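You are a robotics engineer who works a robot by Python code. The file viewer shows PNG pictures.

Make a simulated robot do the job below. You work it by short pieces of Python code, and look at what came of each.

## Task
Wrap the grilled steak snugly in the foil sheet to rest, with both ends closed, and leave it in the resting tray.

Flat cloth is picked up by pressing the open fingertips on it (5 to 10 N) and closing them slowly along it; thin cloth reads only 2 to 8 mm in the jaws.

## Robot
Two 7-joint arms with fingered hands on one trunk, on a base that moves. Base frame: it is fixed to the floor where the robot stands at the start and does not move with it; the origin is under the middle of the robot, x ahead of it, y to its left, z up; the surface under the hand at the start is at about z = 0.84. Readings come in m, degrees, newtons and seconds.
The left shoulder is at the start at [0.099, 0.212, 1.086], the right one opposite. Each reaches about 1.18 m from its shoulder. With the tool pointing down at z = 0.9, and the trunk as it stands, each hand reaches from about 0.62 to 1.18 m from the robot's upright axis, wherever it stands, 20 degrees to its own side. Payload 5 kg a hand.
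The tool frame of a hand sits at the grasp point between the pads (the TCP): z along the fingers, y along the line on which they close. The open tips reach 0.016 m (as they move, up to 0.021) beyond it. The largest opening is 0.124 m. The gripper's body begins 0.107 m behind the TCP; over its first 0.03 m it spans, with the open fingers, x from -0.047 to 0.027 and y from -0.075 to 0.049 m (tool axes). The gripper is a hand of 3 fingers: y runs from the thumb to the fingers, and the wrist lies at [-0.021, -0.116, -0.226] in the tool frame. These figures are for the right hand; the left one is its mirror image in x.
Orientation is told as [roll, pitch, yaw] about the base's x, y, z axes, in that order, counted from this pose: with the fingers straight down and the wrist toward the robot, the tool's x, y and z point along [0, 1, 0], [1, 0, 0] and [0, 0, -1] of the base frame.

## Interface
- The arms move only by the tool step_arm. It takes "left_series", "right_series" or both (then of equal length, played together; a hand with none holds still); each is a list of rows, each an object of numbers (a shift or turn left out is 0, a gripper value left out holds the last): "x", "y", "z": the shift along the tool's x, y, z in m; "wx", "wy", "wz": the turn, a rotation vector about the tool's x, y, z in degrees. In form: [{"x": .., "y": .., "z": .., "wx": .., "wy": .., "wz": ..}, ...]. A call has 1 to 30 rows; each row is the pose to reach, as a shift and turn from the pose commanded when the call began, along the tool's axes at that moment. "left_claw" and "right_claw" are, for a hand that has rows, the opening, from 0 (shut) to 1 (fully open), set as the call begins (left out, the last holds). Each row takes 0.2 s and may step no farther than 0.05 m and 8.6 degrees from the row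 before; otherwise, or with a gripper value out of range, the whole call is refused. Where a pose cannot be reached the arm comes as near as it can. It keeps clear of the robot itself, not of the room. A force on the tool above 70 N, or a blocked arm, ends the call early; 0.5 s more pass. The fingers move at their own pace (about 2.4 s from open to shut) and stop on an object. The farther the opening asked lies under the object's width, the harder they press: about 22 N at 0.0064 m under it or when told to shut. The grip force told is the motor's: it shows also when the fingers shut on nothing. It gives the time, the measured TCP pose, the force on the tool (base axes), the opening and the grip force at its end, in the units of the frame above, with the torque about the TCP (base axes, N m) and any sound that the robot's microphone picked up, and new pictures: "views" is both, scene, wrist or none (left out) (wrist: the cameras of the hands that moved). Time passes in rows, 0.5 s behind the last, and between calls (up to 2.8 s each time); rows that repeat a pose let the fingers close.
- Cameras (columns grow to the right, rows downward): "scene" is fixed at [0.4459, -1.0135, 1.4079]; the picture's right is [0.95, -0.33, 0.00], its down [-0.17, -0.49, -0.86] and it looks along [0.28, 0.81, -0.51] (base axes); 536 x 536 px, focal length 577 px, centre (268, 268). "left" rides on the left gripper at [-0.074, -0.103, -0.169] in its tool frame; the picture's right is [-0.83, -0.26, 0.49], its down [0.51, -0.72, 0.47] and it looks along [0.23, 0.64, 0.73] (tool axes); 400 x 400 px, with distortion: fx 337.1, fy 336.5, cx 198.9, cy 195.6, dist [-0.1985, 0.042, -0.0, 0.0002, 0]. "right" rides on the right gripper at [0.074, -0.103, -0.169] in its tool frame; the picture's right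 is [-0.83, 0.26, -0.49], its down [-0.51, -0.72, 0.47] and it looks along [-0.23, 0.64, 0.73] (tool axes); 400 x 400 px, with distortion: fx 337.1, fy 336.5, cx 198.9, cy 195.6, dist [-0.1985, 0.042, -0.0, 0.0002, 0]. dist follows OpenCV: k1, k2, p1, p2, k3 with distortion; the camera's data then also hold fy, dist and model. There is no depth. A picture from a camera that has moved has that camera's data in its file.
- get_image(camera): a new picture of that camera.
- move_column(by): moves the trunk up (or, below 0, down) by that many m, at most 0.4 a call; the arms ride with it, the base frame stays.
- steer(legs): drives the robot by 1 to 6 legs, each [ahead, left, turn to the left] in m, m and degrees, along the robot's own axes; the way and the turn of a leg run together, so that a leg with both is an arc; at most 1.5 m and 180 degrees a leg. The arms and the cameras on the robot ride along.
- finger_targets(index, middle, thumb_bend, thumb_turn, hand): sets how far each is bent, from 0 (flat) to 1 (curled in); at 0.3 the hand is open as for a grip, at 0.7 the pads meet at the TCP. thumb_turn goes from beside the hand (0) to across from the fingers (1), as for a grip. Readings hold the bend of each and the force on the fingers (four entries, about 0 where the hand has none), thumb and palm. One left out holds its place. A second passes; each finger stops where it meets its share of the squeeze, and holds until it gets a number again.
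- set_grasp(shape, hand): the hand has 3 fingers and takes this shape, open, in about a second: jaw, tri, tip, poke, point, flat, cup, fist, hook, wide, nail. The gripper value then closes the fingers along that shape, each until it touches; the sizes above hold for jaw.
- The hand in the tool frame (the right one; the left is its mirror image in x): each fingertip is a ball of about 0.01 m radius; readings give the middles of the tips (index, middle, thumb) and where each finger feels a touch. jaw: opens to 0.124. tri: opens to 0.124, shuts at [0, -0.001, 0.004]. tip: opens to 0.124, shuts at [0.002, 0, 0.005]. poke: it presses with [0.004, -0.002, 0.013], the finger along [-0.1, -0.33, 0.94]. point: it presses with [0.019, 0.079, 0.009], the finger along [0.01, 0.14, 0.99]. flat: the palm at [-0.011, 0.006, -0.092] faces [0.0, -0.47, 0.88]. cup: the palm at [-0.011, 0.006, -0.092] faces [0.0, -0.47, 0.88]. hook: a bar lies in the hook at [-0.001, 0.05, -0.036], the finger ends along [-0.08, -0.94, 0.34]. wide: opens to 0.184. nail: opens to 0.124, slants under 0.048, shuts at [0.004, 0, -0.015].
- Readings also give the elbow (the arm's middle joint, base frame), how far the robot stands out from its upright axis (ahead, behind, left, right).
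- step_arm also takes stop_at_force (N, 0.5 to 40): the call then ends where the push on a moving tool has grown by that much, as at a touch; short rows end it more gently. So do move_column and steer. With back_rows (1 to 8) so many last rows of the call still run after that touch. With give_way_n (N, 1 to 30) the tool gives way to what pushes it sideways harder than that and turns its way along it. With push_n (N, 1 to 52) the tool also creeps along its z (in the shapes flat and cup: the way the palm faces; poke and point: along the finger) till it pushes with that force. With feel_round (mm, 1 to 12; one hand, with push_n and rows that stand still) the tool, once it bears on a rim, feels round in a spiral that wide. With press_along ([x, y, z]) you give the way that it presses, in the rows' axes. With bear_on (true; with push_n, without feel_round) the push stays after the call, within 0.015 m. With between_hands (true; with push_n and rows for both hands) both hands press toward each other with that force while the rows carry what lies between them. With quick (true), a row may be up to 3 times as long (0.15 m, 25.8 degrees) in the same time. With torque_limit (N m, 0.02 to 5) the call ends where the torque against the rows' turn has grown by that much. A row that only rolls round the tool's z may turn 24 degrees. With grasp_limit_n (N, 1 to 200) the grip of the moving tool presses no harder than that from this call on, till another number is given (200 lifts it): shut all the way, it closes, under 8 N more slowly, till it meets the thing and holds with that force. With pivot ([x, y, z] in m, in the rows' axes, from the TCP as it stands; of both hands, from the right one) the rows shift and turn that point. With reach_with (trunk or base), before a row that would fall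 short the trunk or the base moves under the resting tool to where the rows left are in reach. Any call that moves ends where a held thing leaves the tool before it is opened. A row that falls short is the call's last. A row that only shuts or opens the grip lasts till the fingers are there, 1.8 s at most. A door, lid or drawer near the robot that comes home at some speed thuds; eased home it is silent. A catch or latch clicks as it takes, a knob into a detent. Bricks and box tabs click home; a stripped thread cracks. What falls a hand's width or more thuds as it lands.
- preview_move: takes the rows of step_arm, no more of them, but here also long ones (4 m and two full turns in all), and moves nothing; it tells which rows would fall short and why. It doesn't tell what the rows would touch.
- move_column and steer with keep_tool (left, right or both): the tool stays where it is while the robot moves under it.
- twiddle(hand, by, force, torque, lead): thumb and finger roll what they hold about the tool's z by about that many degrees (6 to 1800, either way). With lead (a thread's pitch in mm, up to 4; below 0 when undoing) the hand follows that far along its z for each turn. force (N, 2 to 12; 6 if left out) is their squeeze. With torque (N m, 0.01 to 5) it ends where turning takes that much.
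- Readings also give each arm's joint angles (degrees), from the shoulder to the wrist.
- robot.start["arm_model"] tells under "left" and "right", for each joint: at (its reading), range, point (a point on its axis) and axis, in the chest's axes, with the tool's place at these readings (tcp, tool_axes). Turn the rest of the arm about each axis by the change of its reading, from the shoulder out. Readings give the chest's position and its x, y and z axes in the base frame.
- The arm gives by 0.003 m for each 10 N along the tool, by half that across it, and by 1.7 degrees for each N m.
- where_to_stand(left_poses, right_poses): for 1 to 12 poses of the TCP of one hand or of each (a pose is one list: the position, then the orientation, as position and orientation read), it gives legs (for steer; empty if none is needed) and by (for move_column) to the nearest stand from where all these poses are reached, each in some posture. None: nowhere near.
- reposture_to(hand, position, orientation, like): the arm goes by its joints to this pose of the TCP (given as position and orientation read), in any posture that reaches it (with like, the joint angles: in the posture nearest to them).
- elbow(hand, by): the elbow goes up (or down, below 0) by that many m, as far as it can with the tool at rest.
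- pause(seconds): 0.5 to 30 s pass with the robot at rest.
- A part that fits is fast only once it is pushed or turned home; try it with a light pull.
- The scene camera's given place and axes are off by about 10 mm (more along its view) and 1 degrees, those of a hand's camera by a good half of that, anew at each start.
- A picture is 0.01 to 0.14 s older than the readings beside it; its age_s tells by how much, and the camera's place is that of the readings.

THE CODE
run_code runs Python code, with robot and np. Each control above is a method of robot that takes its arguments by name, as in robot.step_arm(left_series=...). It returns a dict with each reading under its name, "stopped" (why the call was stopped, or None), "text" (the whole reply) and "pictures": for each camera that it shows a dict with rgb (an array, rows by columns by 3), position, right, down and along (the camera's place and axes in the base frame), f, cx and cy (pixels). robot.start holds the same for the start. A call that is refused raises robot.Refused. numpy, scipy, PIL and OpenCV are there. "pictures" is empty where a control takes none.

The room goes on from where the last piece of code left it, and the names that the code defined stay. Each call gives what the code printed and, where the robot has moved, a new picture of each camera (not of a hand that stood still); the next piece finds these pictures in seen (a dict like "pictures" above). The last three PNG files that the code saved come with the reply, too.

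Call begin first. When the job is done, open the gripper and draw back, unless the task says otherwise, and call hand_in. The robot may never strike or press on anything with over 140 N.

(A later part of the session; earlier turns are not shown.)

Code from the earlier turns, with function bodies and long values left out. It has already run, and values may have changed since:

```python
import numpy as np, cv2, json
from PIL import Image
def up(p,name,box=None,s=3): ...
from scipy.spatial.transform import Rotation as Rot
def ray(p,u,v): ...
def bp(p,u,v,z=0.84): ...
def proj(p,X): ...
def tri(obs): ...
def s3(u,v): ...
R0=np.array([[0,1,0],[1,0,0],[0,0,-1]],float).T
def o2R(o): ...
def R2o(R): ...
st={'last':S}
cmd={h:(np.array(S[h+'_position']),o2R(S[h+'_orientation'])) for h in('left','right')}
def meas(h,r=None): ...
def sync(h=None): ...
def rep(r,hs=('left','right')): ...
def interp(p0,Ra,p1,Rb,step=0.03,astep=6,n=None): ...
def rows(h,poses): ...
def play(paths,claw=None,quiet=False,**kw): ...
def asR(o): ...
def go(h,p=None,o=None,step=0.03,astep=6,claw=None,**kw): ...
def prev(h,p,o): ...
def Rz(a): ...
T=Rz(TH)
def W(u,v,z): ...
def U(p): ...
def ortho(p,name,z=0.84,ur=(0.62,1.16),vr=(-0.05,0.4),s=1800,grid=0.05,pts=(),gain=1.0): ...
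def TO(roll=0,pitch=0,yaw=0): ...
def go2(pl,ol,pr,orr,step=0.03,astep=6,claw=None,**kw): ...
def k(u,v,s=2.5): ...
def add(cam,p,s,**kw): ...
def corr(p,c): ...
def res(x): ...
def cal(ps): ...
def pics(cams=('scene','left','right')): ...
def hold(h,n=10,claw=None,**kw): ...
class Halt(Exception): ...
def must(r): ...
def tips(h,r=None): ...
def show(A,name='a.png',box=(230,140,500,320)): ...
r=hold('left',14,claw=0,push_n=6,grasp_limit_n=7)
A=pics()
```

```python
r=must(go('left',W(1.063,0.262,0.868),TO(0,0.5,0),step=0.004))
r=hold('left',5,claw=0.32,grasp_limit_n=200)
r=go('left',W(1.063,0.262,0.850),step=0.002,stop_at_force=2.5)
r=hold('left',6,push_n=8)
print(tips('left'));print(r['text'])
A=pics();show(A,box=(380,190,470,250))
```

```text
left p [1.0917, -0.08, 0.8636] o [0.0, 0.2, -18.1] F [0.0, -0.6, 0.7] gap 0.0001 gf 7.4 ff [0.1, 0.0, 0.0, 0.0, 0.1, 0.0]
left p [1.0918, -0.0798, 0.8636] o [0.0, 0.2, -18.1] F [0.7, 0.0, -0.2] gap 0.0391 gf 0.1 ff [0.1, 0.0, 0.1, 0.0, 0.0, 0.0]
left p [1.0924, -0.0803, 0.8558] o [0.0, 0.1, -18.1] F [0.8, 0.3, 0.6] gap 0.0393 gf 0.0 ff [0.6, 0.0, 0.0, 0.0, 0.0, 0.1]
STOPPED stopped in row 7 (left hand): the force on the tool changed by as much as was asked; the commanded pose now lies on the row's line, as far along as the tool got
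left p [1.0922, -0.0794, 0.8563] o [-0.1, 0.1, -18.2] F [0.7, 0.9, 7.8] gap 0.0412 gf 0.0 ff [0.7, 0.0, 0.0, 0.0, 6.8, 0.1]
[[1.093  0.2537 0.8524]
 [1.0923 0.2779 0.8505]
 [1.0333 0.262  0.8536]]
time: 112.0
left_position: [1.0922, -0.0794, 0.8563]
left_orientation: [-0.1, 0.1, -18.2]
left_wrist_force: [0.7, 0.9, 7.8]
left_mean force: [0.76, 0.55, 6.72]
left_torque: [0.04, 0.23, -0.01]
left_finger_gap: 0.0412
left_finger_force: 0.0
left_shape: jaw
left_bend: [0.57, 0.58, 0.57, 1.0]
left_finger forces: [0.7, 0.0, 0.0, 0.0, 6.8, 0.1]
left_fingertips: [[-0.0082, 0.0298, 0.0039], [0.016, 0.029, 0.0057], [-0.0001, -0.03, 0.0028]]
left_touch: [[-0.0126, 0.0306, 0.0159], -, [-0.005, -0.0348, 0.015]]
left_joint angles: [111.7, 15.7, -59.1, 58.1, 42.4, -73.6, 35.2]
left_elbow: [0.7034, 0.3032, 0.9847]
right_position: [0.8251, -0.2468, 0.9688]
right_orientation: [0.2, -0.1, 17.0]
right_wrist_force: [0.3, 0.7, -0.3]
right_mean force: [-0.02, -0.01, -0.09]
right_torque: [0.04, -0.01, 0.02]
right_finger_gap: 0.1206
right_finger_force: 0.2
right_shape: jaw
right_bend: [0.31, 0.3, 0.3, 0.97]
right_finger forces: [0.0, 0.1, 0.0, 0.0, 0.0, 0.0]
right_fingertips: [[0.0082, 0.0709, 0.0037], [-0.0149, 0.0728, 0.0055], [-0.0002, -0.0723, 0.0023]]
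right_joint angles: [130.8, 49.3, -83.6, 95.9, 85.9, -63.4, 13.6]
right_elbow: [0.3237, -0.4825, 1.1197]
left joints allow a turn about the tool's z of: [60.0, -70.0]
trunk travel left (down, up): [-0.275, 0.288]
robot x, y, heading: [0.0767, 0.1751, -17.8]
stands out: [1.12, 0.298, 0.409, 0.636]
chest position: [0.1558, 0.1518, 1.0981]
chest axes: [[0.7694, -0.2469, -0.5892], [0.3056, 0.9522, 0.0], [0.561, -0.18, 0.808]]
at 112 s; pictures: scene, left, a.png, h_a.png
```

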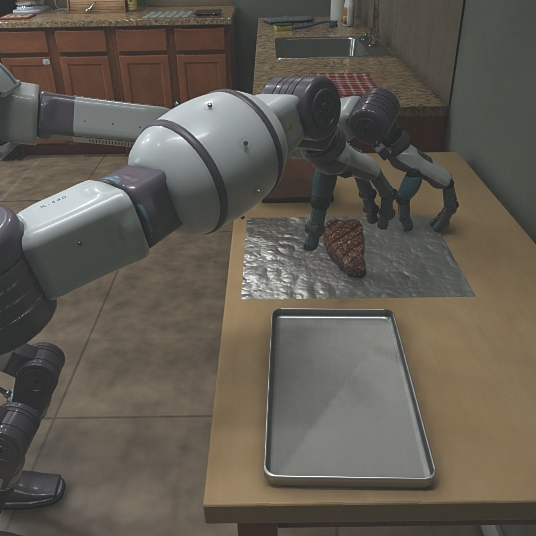

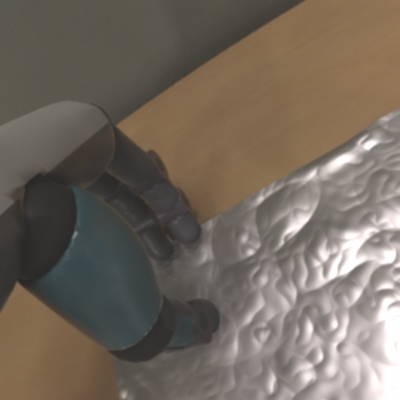

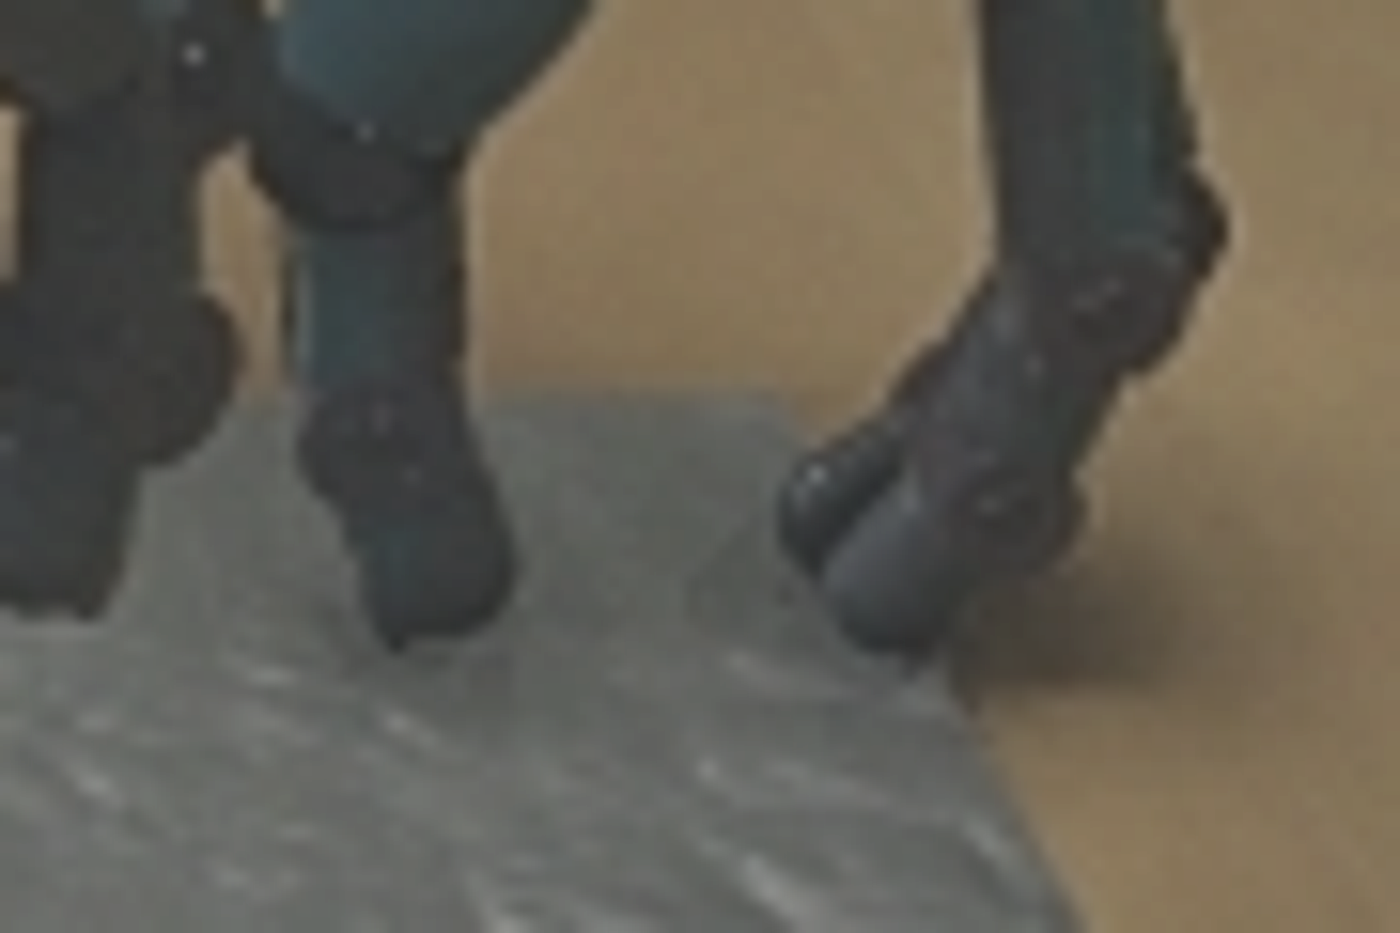

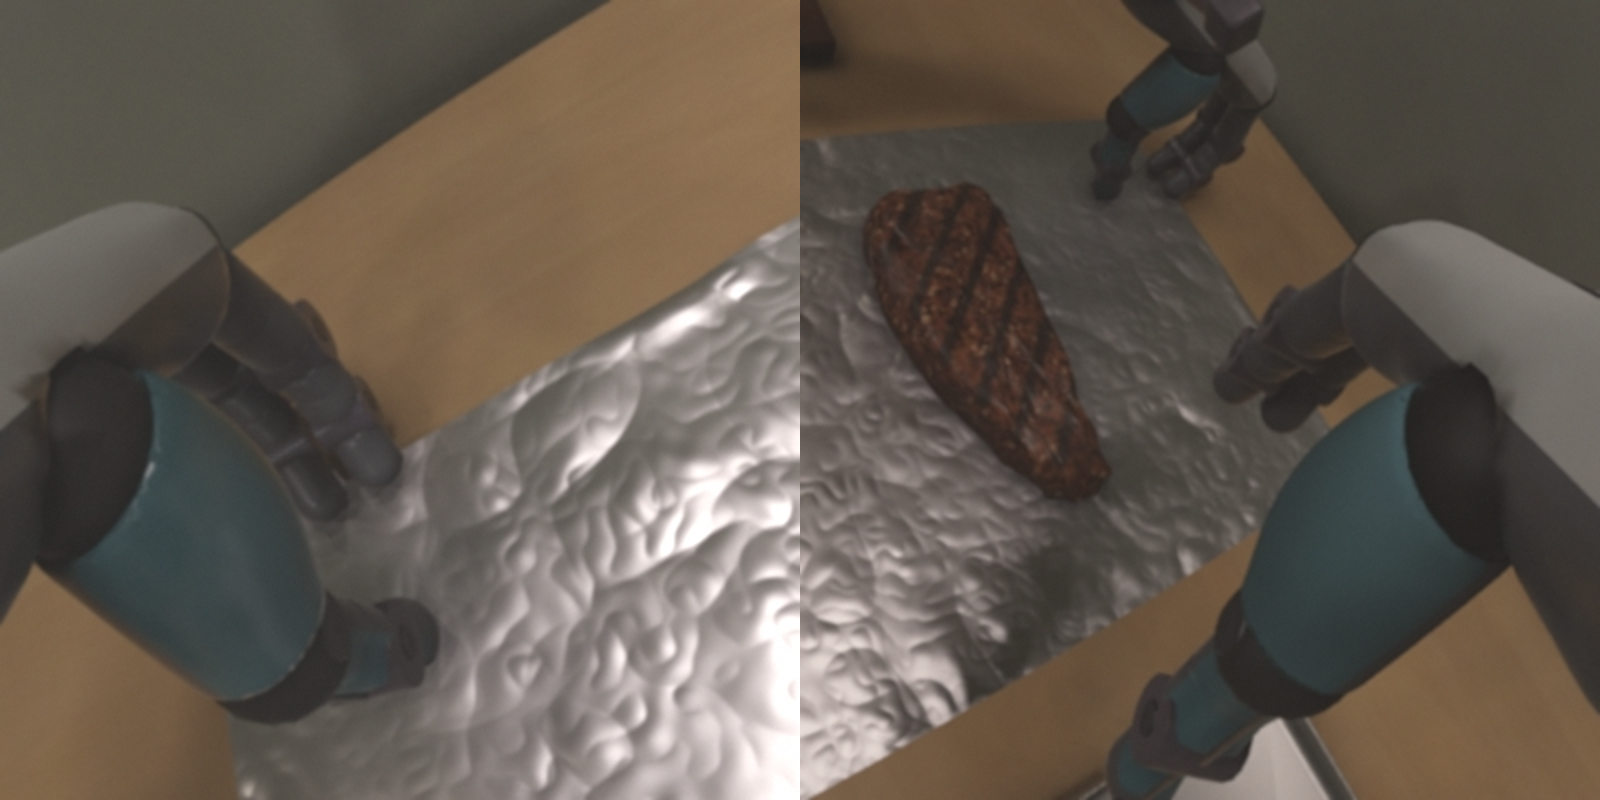

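```python
r=go('left',cmd['left'][0],TO(0,3.5,0),astep=0.7,push_n=8)
print(tips('left'),r.get('left_touch'))
for c in (0.25,0.18,0.11):
    r=hold('left',4,claw=c,push_n=8); print(tips('left')[:,[0,2]].ravel())
A=pics();show(A,box=(380,190,470,250))
```

```text
left p [1.0925, -0.0802, 0.8577] o [0.0, 2.6, -17.6] F [2.2, -0.2, 10.6] gap 0.0385 gf 0.1 ff [9.7, 0.0, 0.1, 0.1, 0.1, 0.0]
[[1.0923 0.2537 0.8512]
 [1.0924 0.2775 0.8507]
 [1.0327 0.2614 0.8553]] [[-0.014, 0.0304, 0.0165], None, None]
left p [1.0915, -0.0788, 0.8587] o [0.0, 3.1, -17.7] F [-2.2, 1.0, 5.1] gap 0.0312 gf 0.0 ff [3.3, 0.1, 0.1, 0.0, 0.1, 0.1]
STOPPED stopped in row 4 (left hand): the held thing left the tool; the commanded pose is now the measured one
[1.09   0.8522 1.0891 0.8527 1.0363 0.8558]
left p [1.0923, -0.0803, 0.8572] o [-0.1, 2.8, -17.6] F [1.8, -0.5, 6.9] gap 0.0211 gf 1.2 ff [6.6, 0.0, 0.0, 0.0, 0.0, 0.0]
[1.0842 0.8511 1.0812 0.8522 1.0454 0.8554]
left p [1.0925, -0.08, 0.8562] o [-0.1, 3.1, -17.6] F [0.0, 0.4, 7.8] gap 0.0082 gf 0.9 ff [5.8, 0.0, 0.1, 0.0, 0.1, 0.1]
[1.0742 0.8525 1.075  0.8518 1.0512 0.8537]
at 118 s; pictures: scene, left, a.png, h_a.png
```

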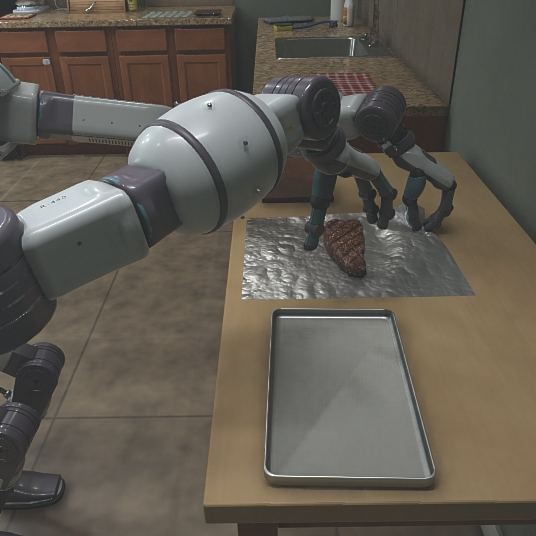

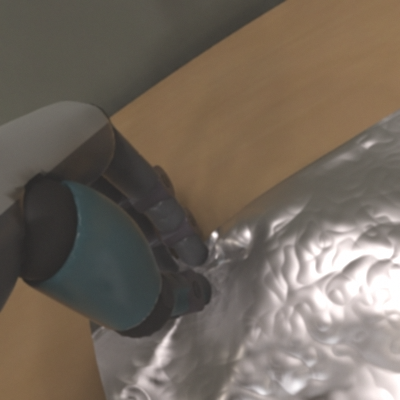

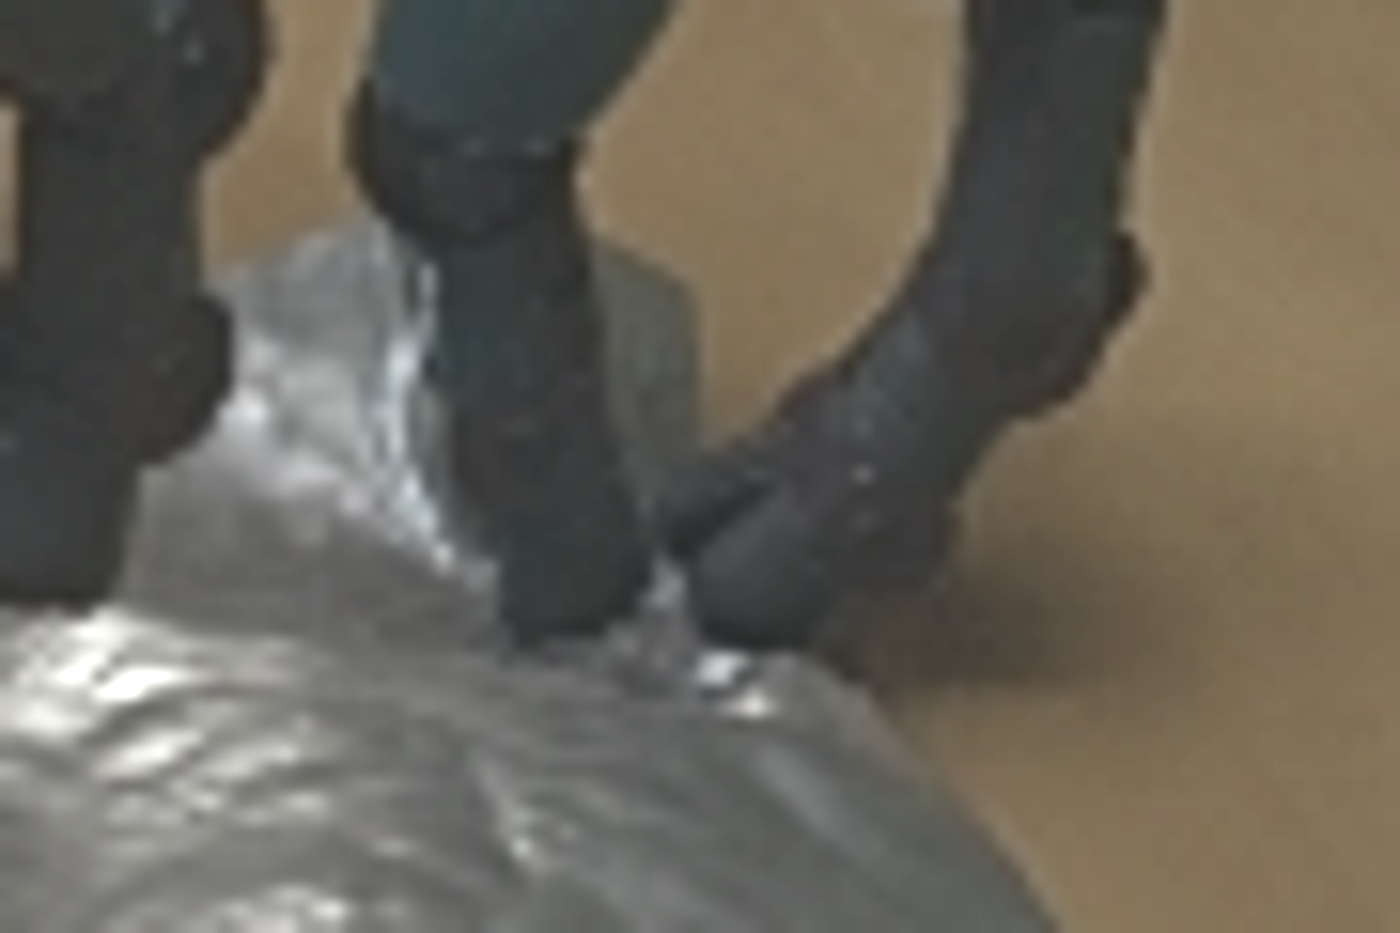

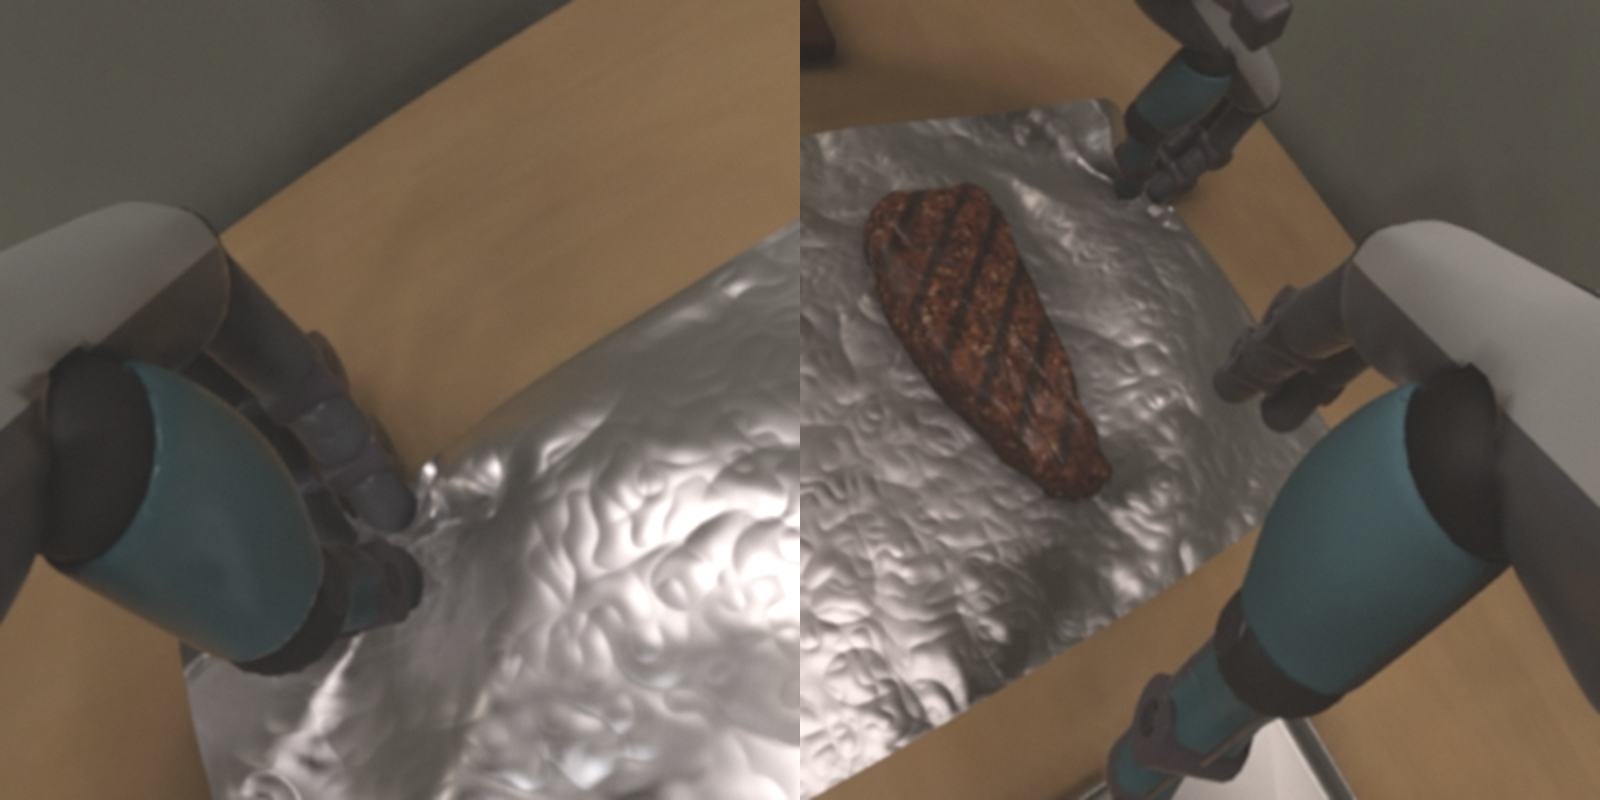

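```python
show(A,'a.png')
r=go('left',cmd['left'][0]+[0,0,0.05],TO(0,0,0),step=0.006)
r=go('left',W(0.98,0.36,0.97),TO(0,0,-20),claw=0.5)
B=pics();show(B,'b.png')
```

```text
left p [1.0928, -0.0799, 0.8578] o [0.0, 2.7, -17.7] F [0.2, -0.5, 0.2] gap 0.0146 gf 0.1 ff [0.0, 0.0, 0.1, 0.0, 0.0, 0.1]
STOPPED stopped in row 4 (left hand): the held thing left the tool; the commanded pose is now the measured one
left p [1.0391, 0.0386, 0.9723] o [-0.1, 0.0, -38.0] F [-0.1, 0.2, -0.5] gap 0.0598 gf 0.1 ff [0.0, 0.0, 0.0, 0.0, 0.1, 0.0]
at 121 s; pictures: scene, left, h_a.png, b.png, h_b.png
```

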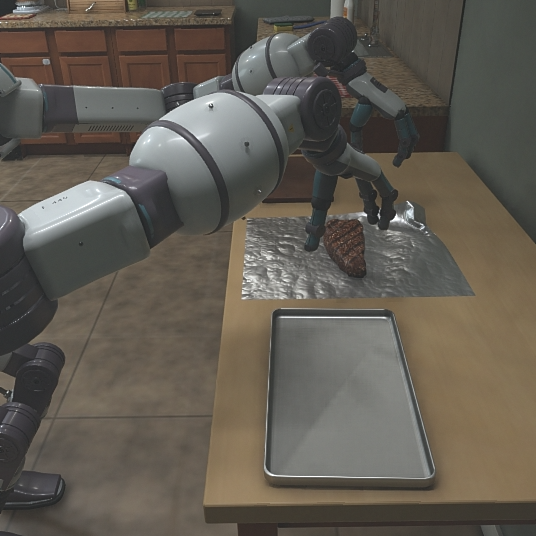

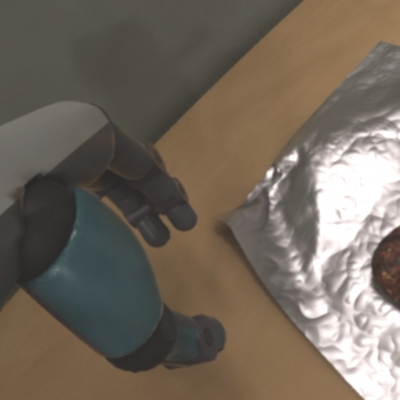

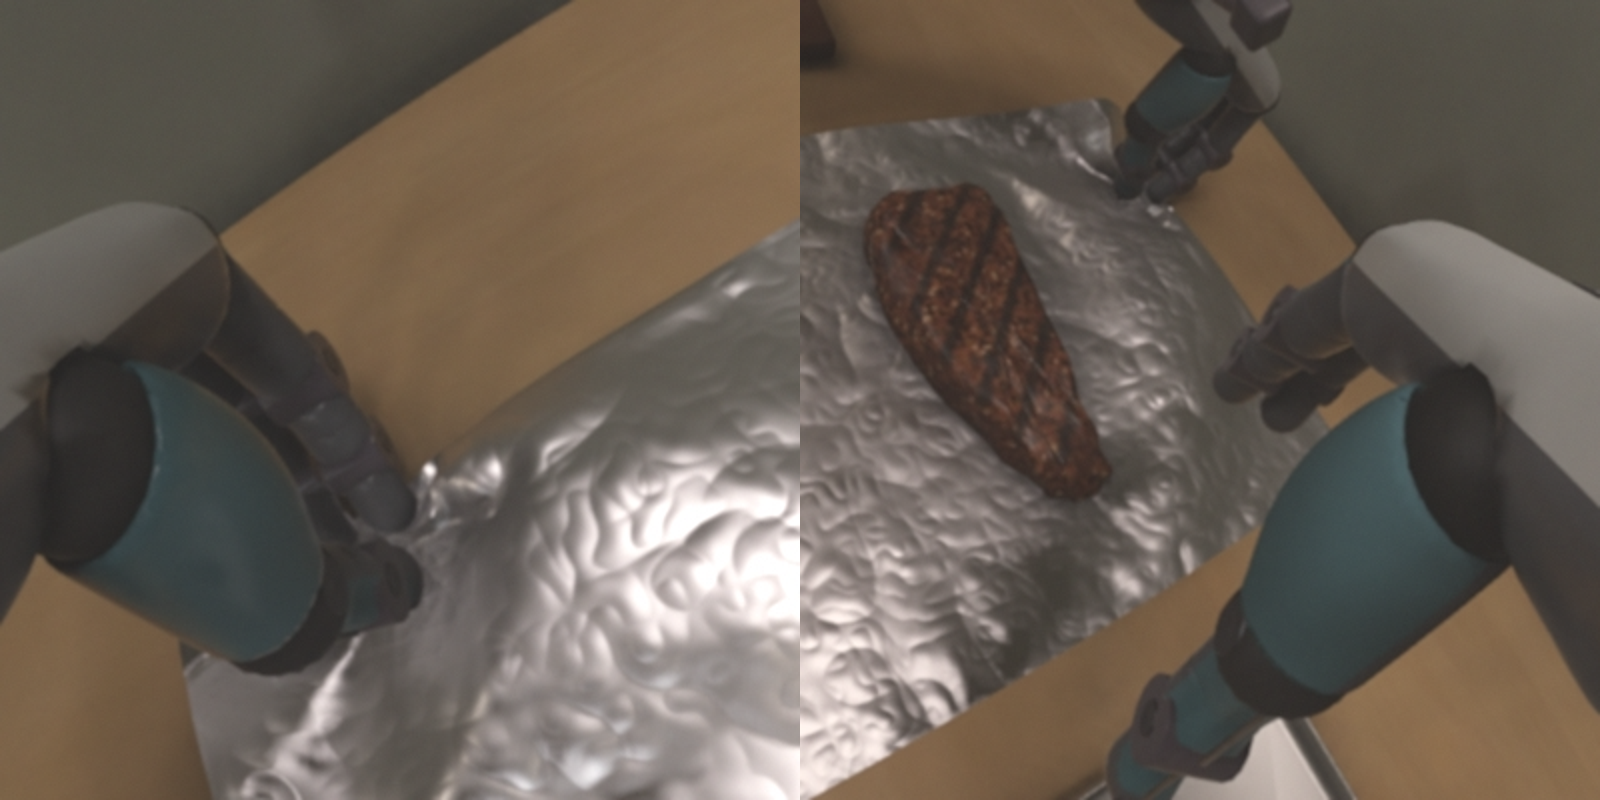

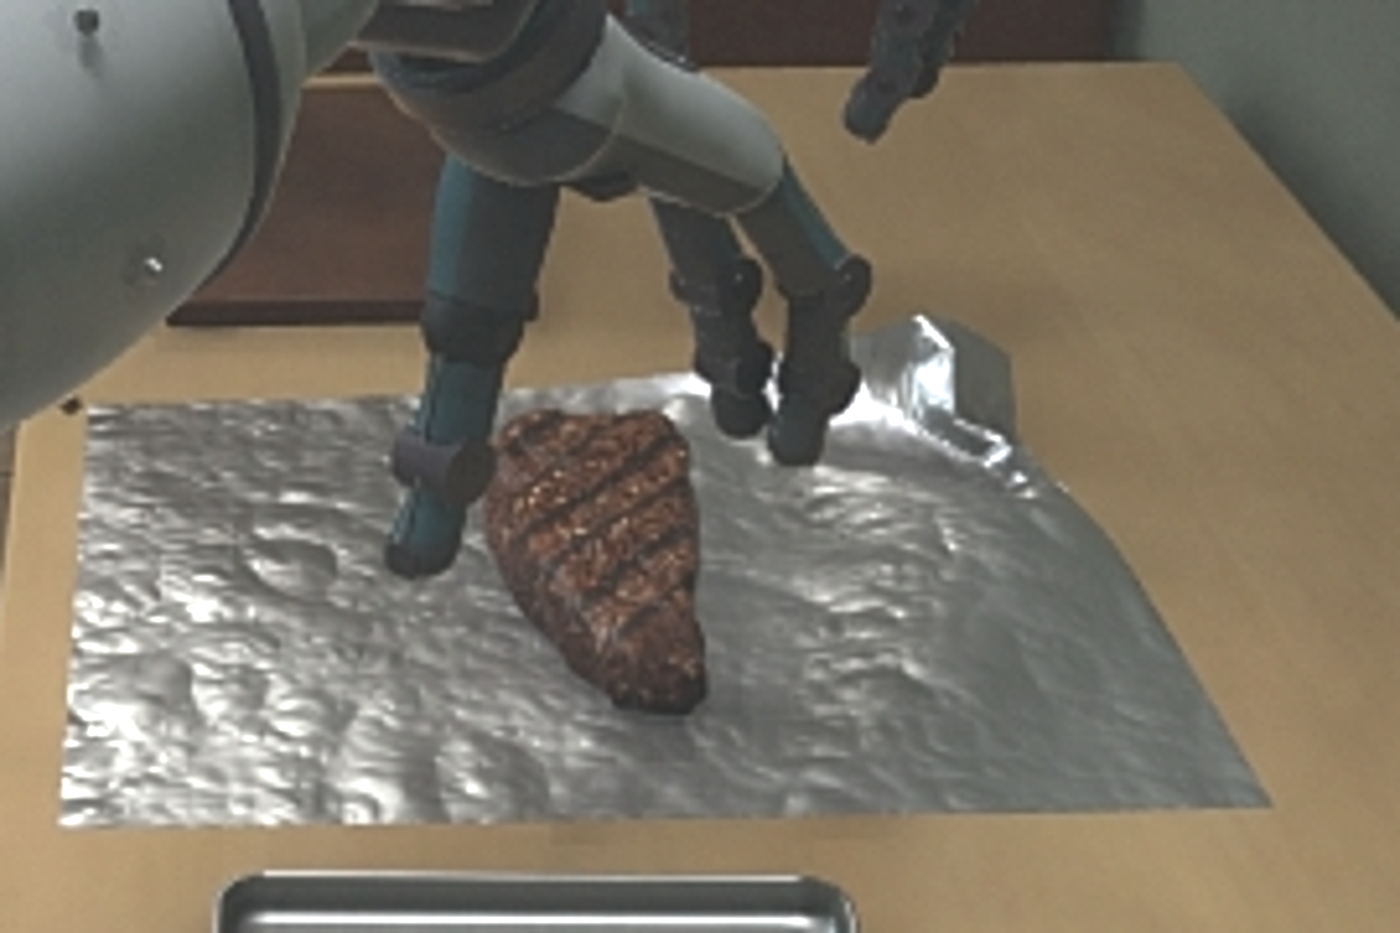

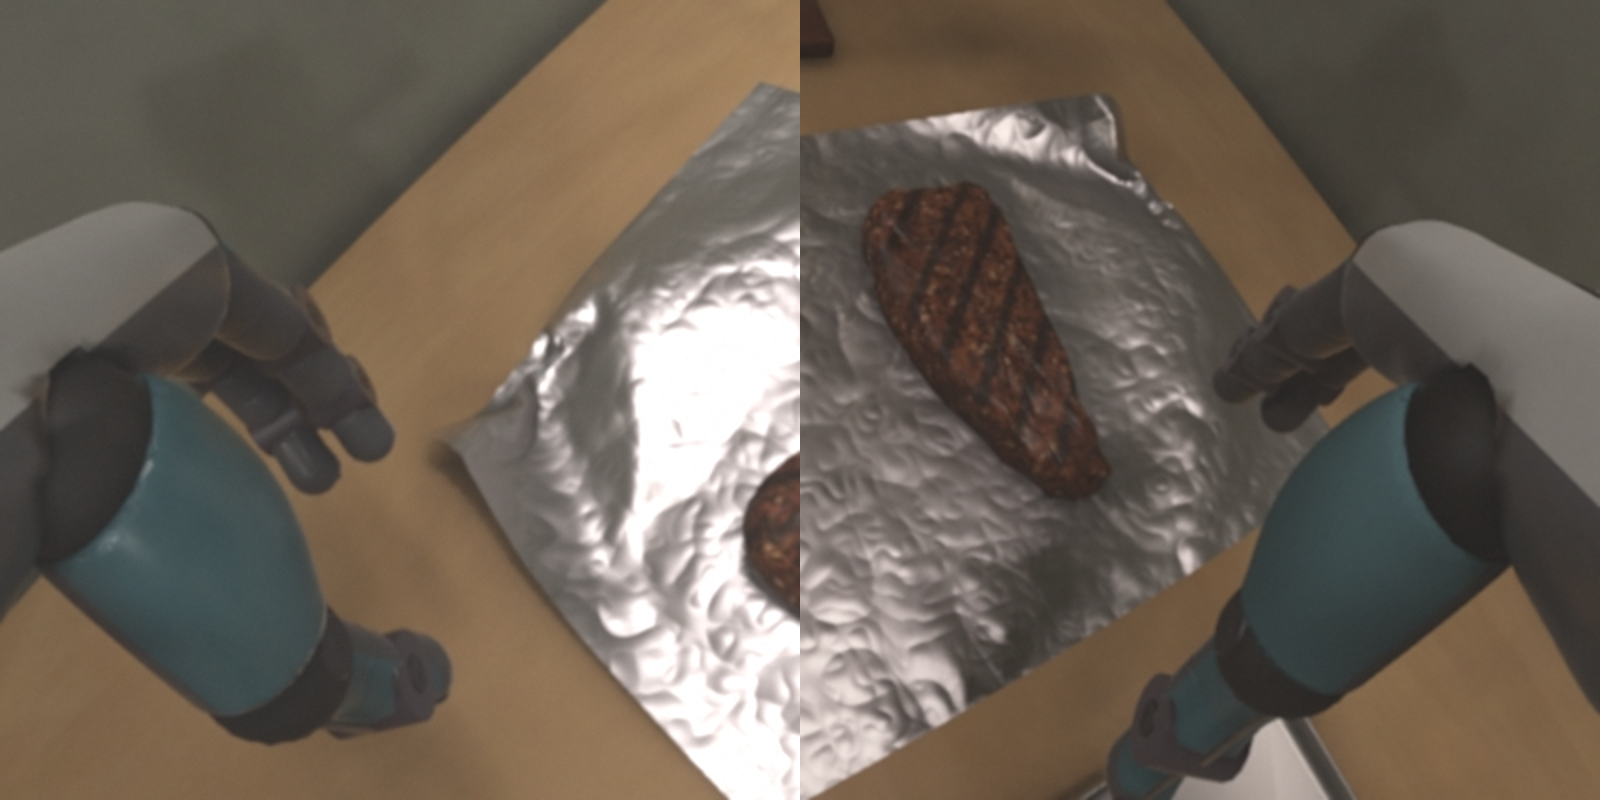

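```python
def sp(x,y,box=(230,140,500,320)):
    f=1400/(box[2]-box[0]); return box[0]+(x+.5)/f-.5,box[1]+(y+.5)/f-.5
def lp(x,y): return (x+.5)/2-.5,(y+.5)/2-.5
def rp(x,y): return (x-800+.5)/2-.5,(y+.5)/2-.5
def t3(A,s=None,l=None,r=None,box=(230,140,500,320)):
    o=[]
    if s:o.append((A['scene'],*sp(*s,box)))
    if l:o.append((A['left'],*lp(*l)))
    if r:o.append((A['right'],*rp(*r)))
    X,e=tri(o);print(U(X),e);return U(X)
t3(B,s=(1010,352),l=(440,441));t3(B,s=(920,315),l=(463,455),r=(1098,96));t3(B,s=(1018,440),l=(495,397),r=(1122,155))
print(prev('left',W(1.06,0.46,0.92),TO(0,0,0)@np.eye(3)))
def TP(yaw=0,pitch=0,roll=0):
    "yaw about z after pitching (negative pitch: fingers point ahead) and rolling about the ahead axis"
    return T@Rz(yaw)@Rot.from_euler('x',roll,degrees=True).as_matrix()@Rot.from_euler('y',pitch,degrees=True).as_matrix()@R0
print(U(TP(0,-30)[:,2]))
r=must(go('left',W(1.04,0.42,0.91),TP(-50,-20)))
print(r['left_joint angles'],r['left_elbow'])
C=pics();show(C,'b.png')
```

```text
[1.0747 0.3209 0.8646] [array([-2.3,  1.5]), array([-4.2, -3.7])]
[1.0386 0.3166 0.8861] [array([0.1, 0.8]), array([-0.7, -3. ]), array([-1.9, -1.2])]
[1.0732 0.2866 0.8466] [array([-1.6, -1. ]), array([-1.5,  3.3]), array([3.7, 2.6])]
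every row is in reach
left fingertips at the last pose, as now bent (base frame): [[1.185, 0.089, 0.915], [1.193, 0.112, 0.915], [1.109, 0.122, 0.918]]
[ 0.5    0.    -0.866]
left p [1.1175, 0.0773, 0.9097] o [-0.4, -20.1, -67.7] F [0.8, -0.1, -0.4] gap 0.0598 gf 0.0 ff [0.0, 0.0, 0.0, 0.1, 0.0, 0.0]
[103.6, 31.0, -38.5, 59.0, 86.4, -64.7, -39.9] [0.6893, 0.4416, 0.9504]
at 123 s; pictures: scene, left, b.png, h_b.png
```

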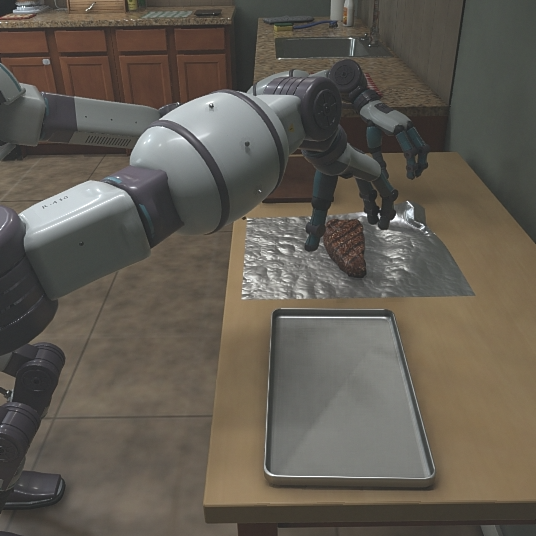

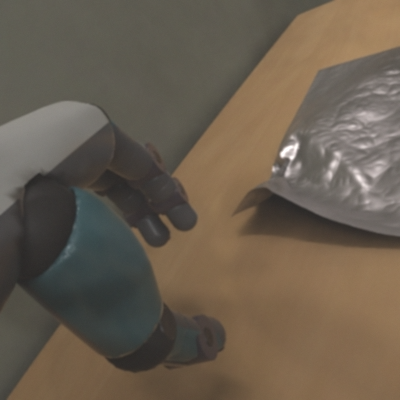

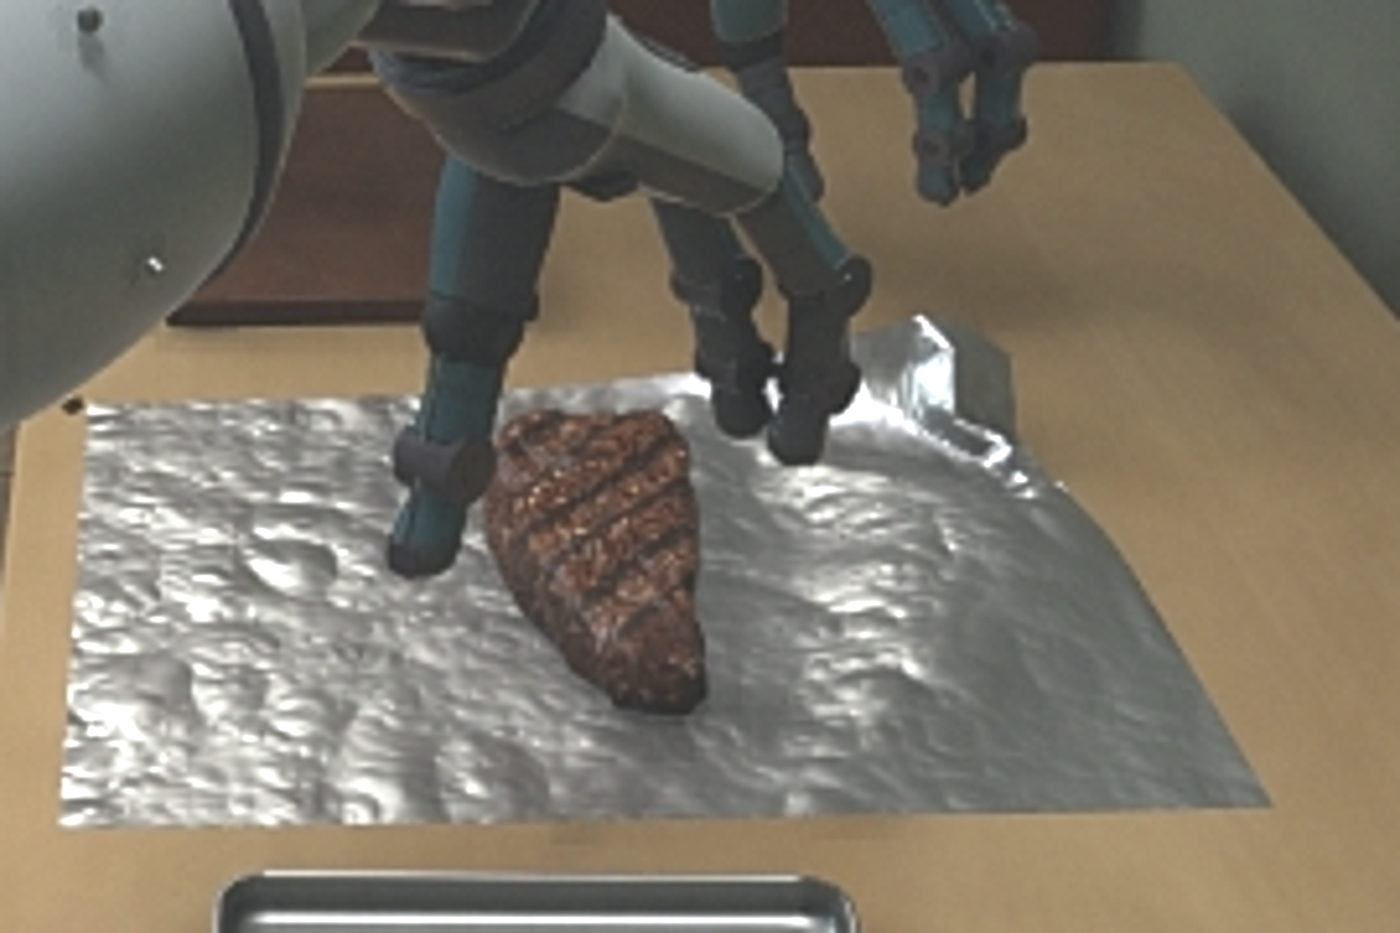

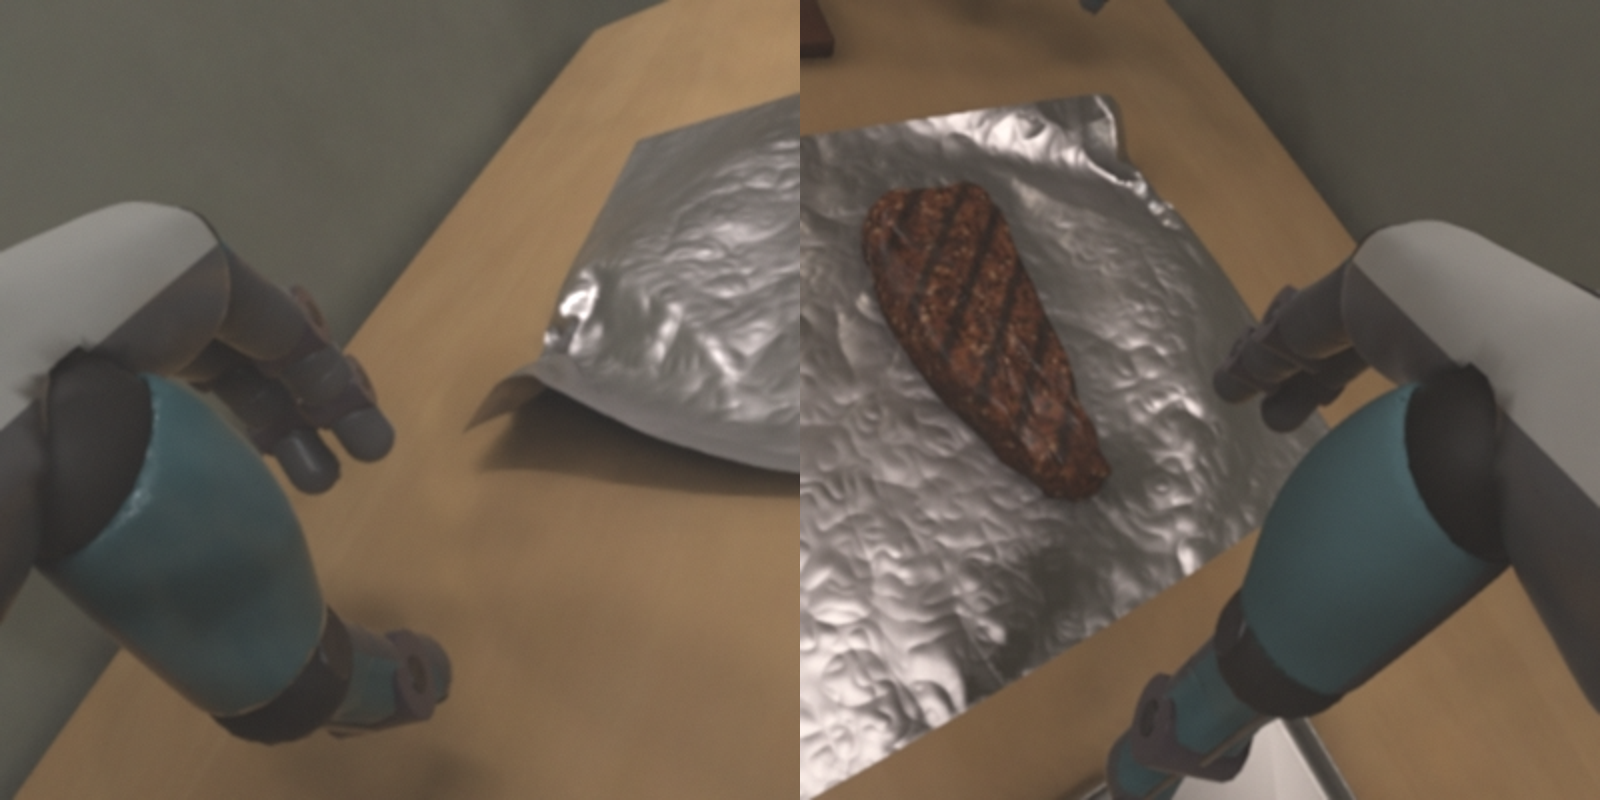

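```python
r=must(go('left',W(1.04,0.42,0.96),TP(0,0)))
r=robot.move_column(by=0.15,keep_tool='both');rep(r);sync()
r=robot.set_grasp(shape='hook',hand='left');rep(r,['left']);print(r['left_fingertips'],r['left_bend'])
r=must(go('left',W(1.09,0.36,0.92),TP(0,0)))
print(tips('left'),r['left_joint angles'],r['left_elbow'])
C=pics();show(C,'b.png',(330,100,500,260))
```

```text
left p [1.1184, 0.0781, 0.9614] o [0.0, 0.2, -18.0] F [0.3, -0.2, 0.0] gap 0.0598 gf 0.0 ff [0.0, 0.1, 0.0, 0.1, 0.0, 0.1]
left p [1.1177, 0.0769, 0.9601] o [0.1, 0.0, -18.0] F [0.0, 0.8, 0.6] gap 0.0598 gf 0.2 ff [0.0, 0.0, 0.1, 0.0, 0.1, 0.0]
right p [0.8261, -0.2457, 0.967] o [0.2, 0.0, 17.0] F [1.2, 0.2, 0.3] gap 0.1206 gf 0.1 ff [0.0, 0.0, 0.0, 0.0, 0.0, 0.0]
left p [1.119, 0.0777, 0.9609] o [0.1, -0.1, -18.0] F [-0.1, 0.3, -0.9] gap 0.0401 gf 0.1 ff [0.1, 0.0, 0.1, 0.0, 0.1, 0.1]
[[-0.0126, 0.0426, -0.0198], [0.0148, 0.0496, -0.0107], [-0.0621, 0.0611, -0.0535]] [0.58, 0.5, 0.75, 0.13]
left p [1.1504, 0.0071, 0.92] o [-0.2, 0.2, -18.1] F [-0.7, -0.1, 0.9] gap 0.0401 gf 0.0 ff [0.0, 0.1, 0.1, 0.0, 0.0, 0.0]
[[1.1342 0.3497 0.9404]
 [1.1391 0.3767 0.9323]
 [1.1508 0.2999 0.971 ]] [102.2, 15.4, -58.1, 41.0, 46.1, -61.0, 22.4] [0.6794, 0.3099, 1.1197]
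at 131 s; pictures: scene, left, b.png, h_b.png
```

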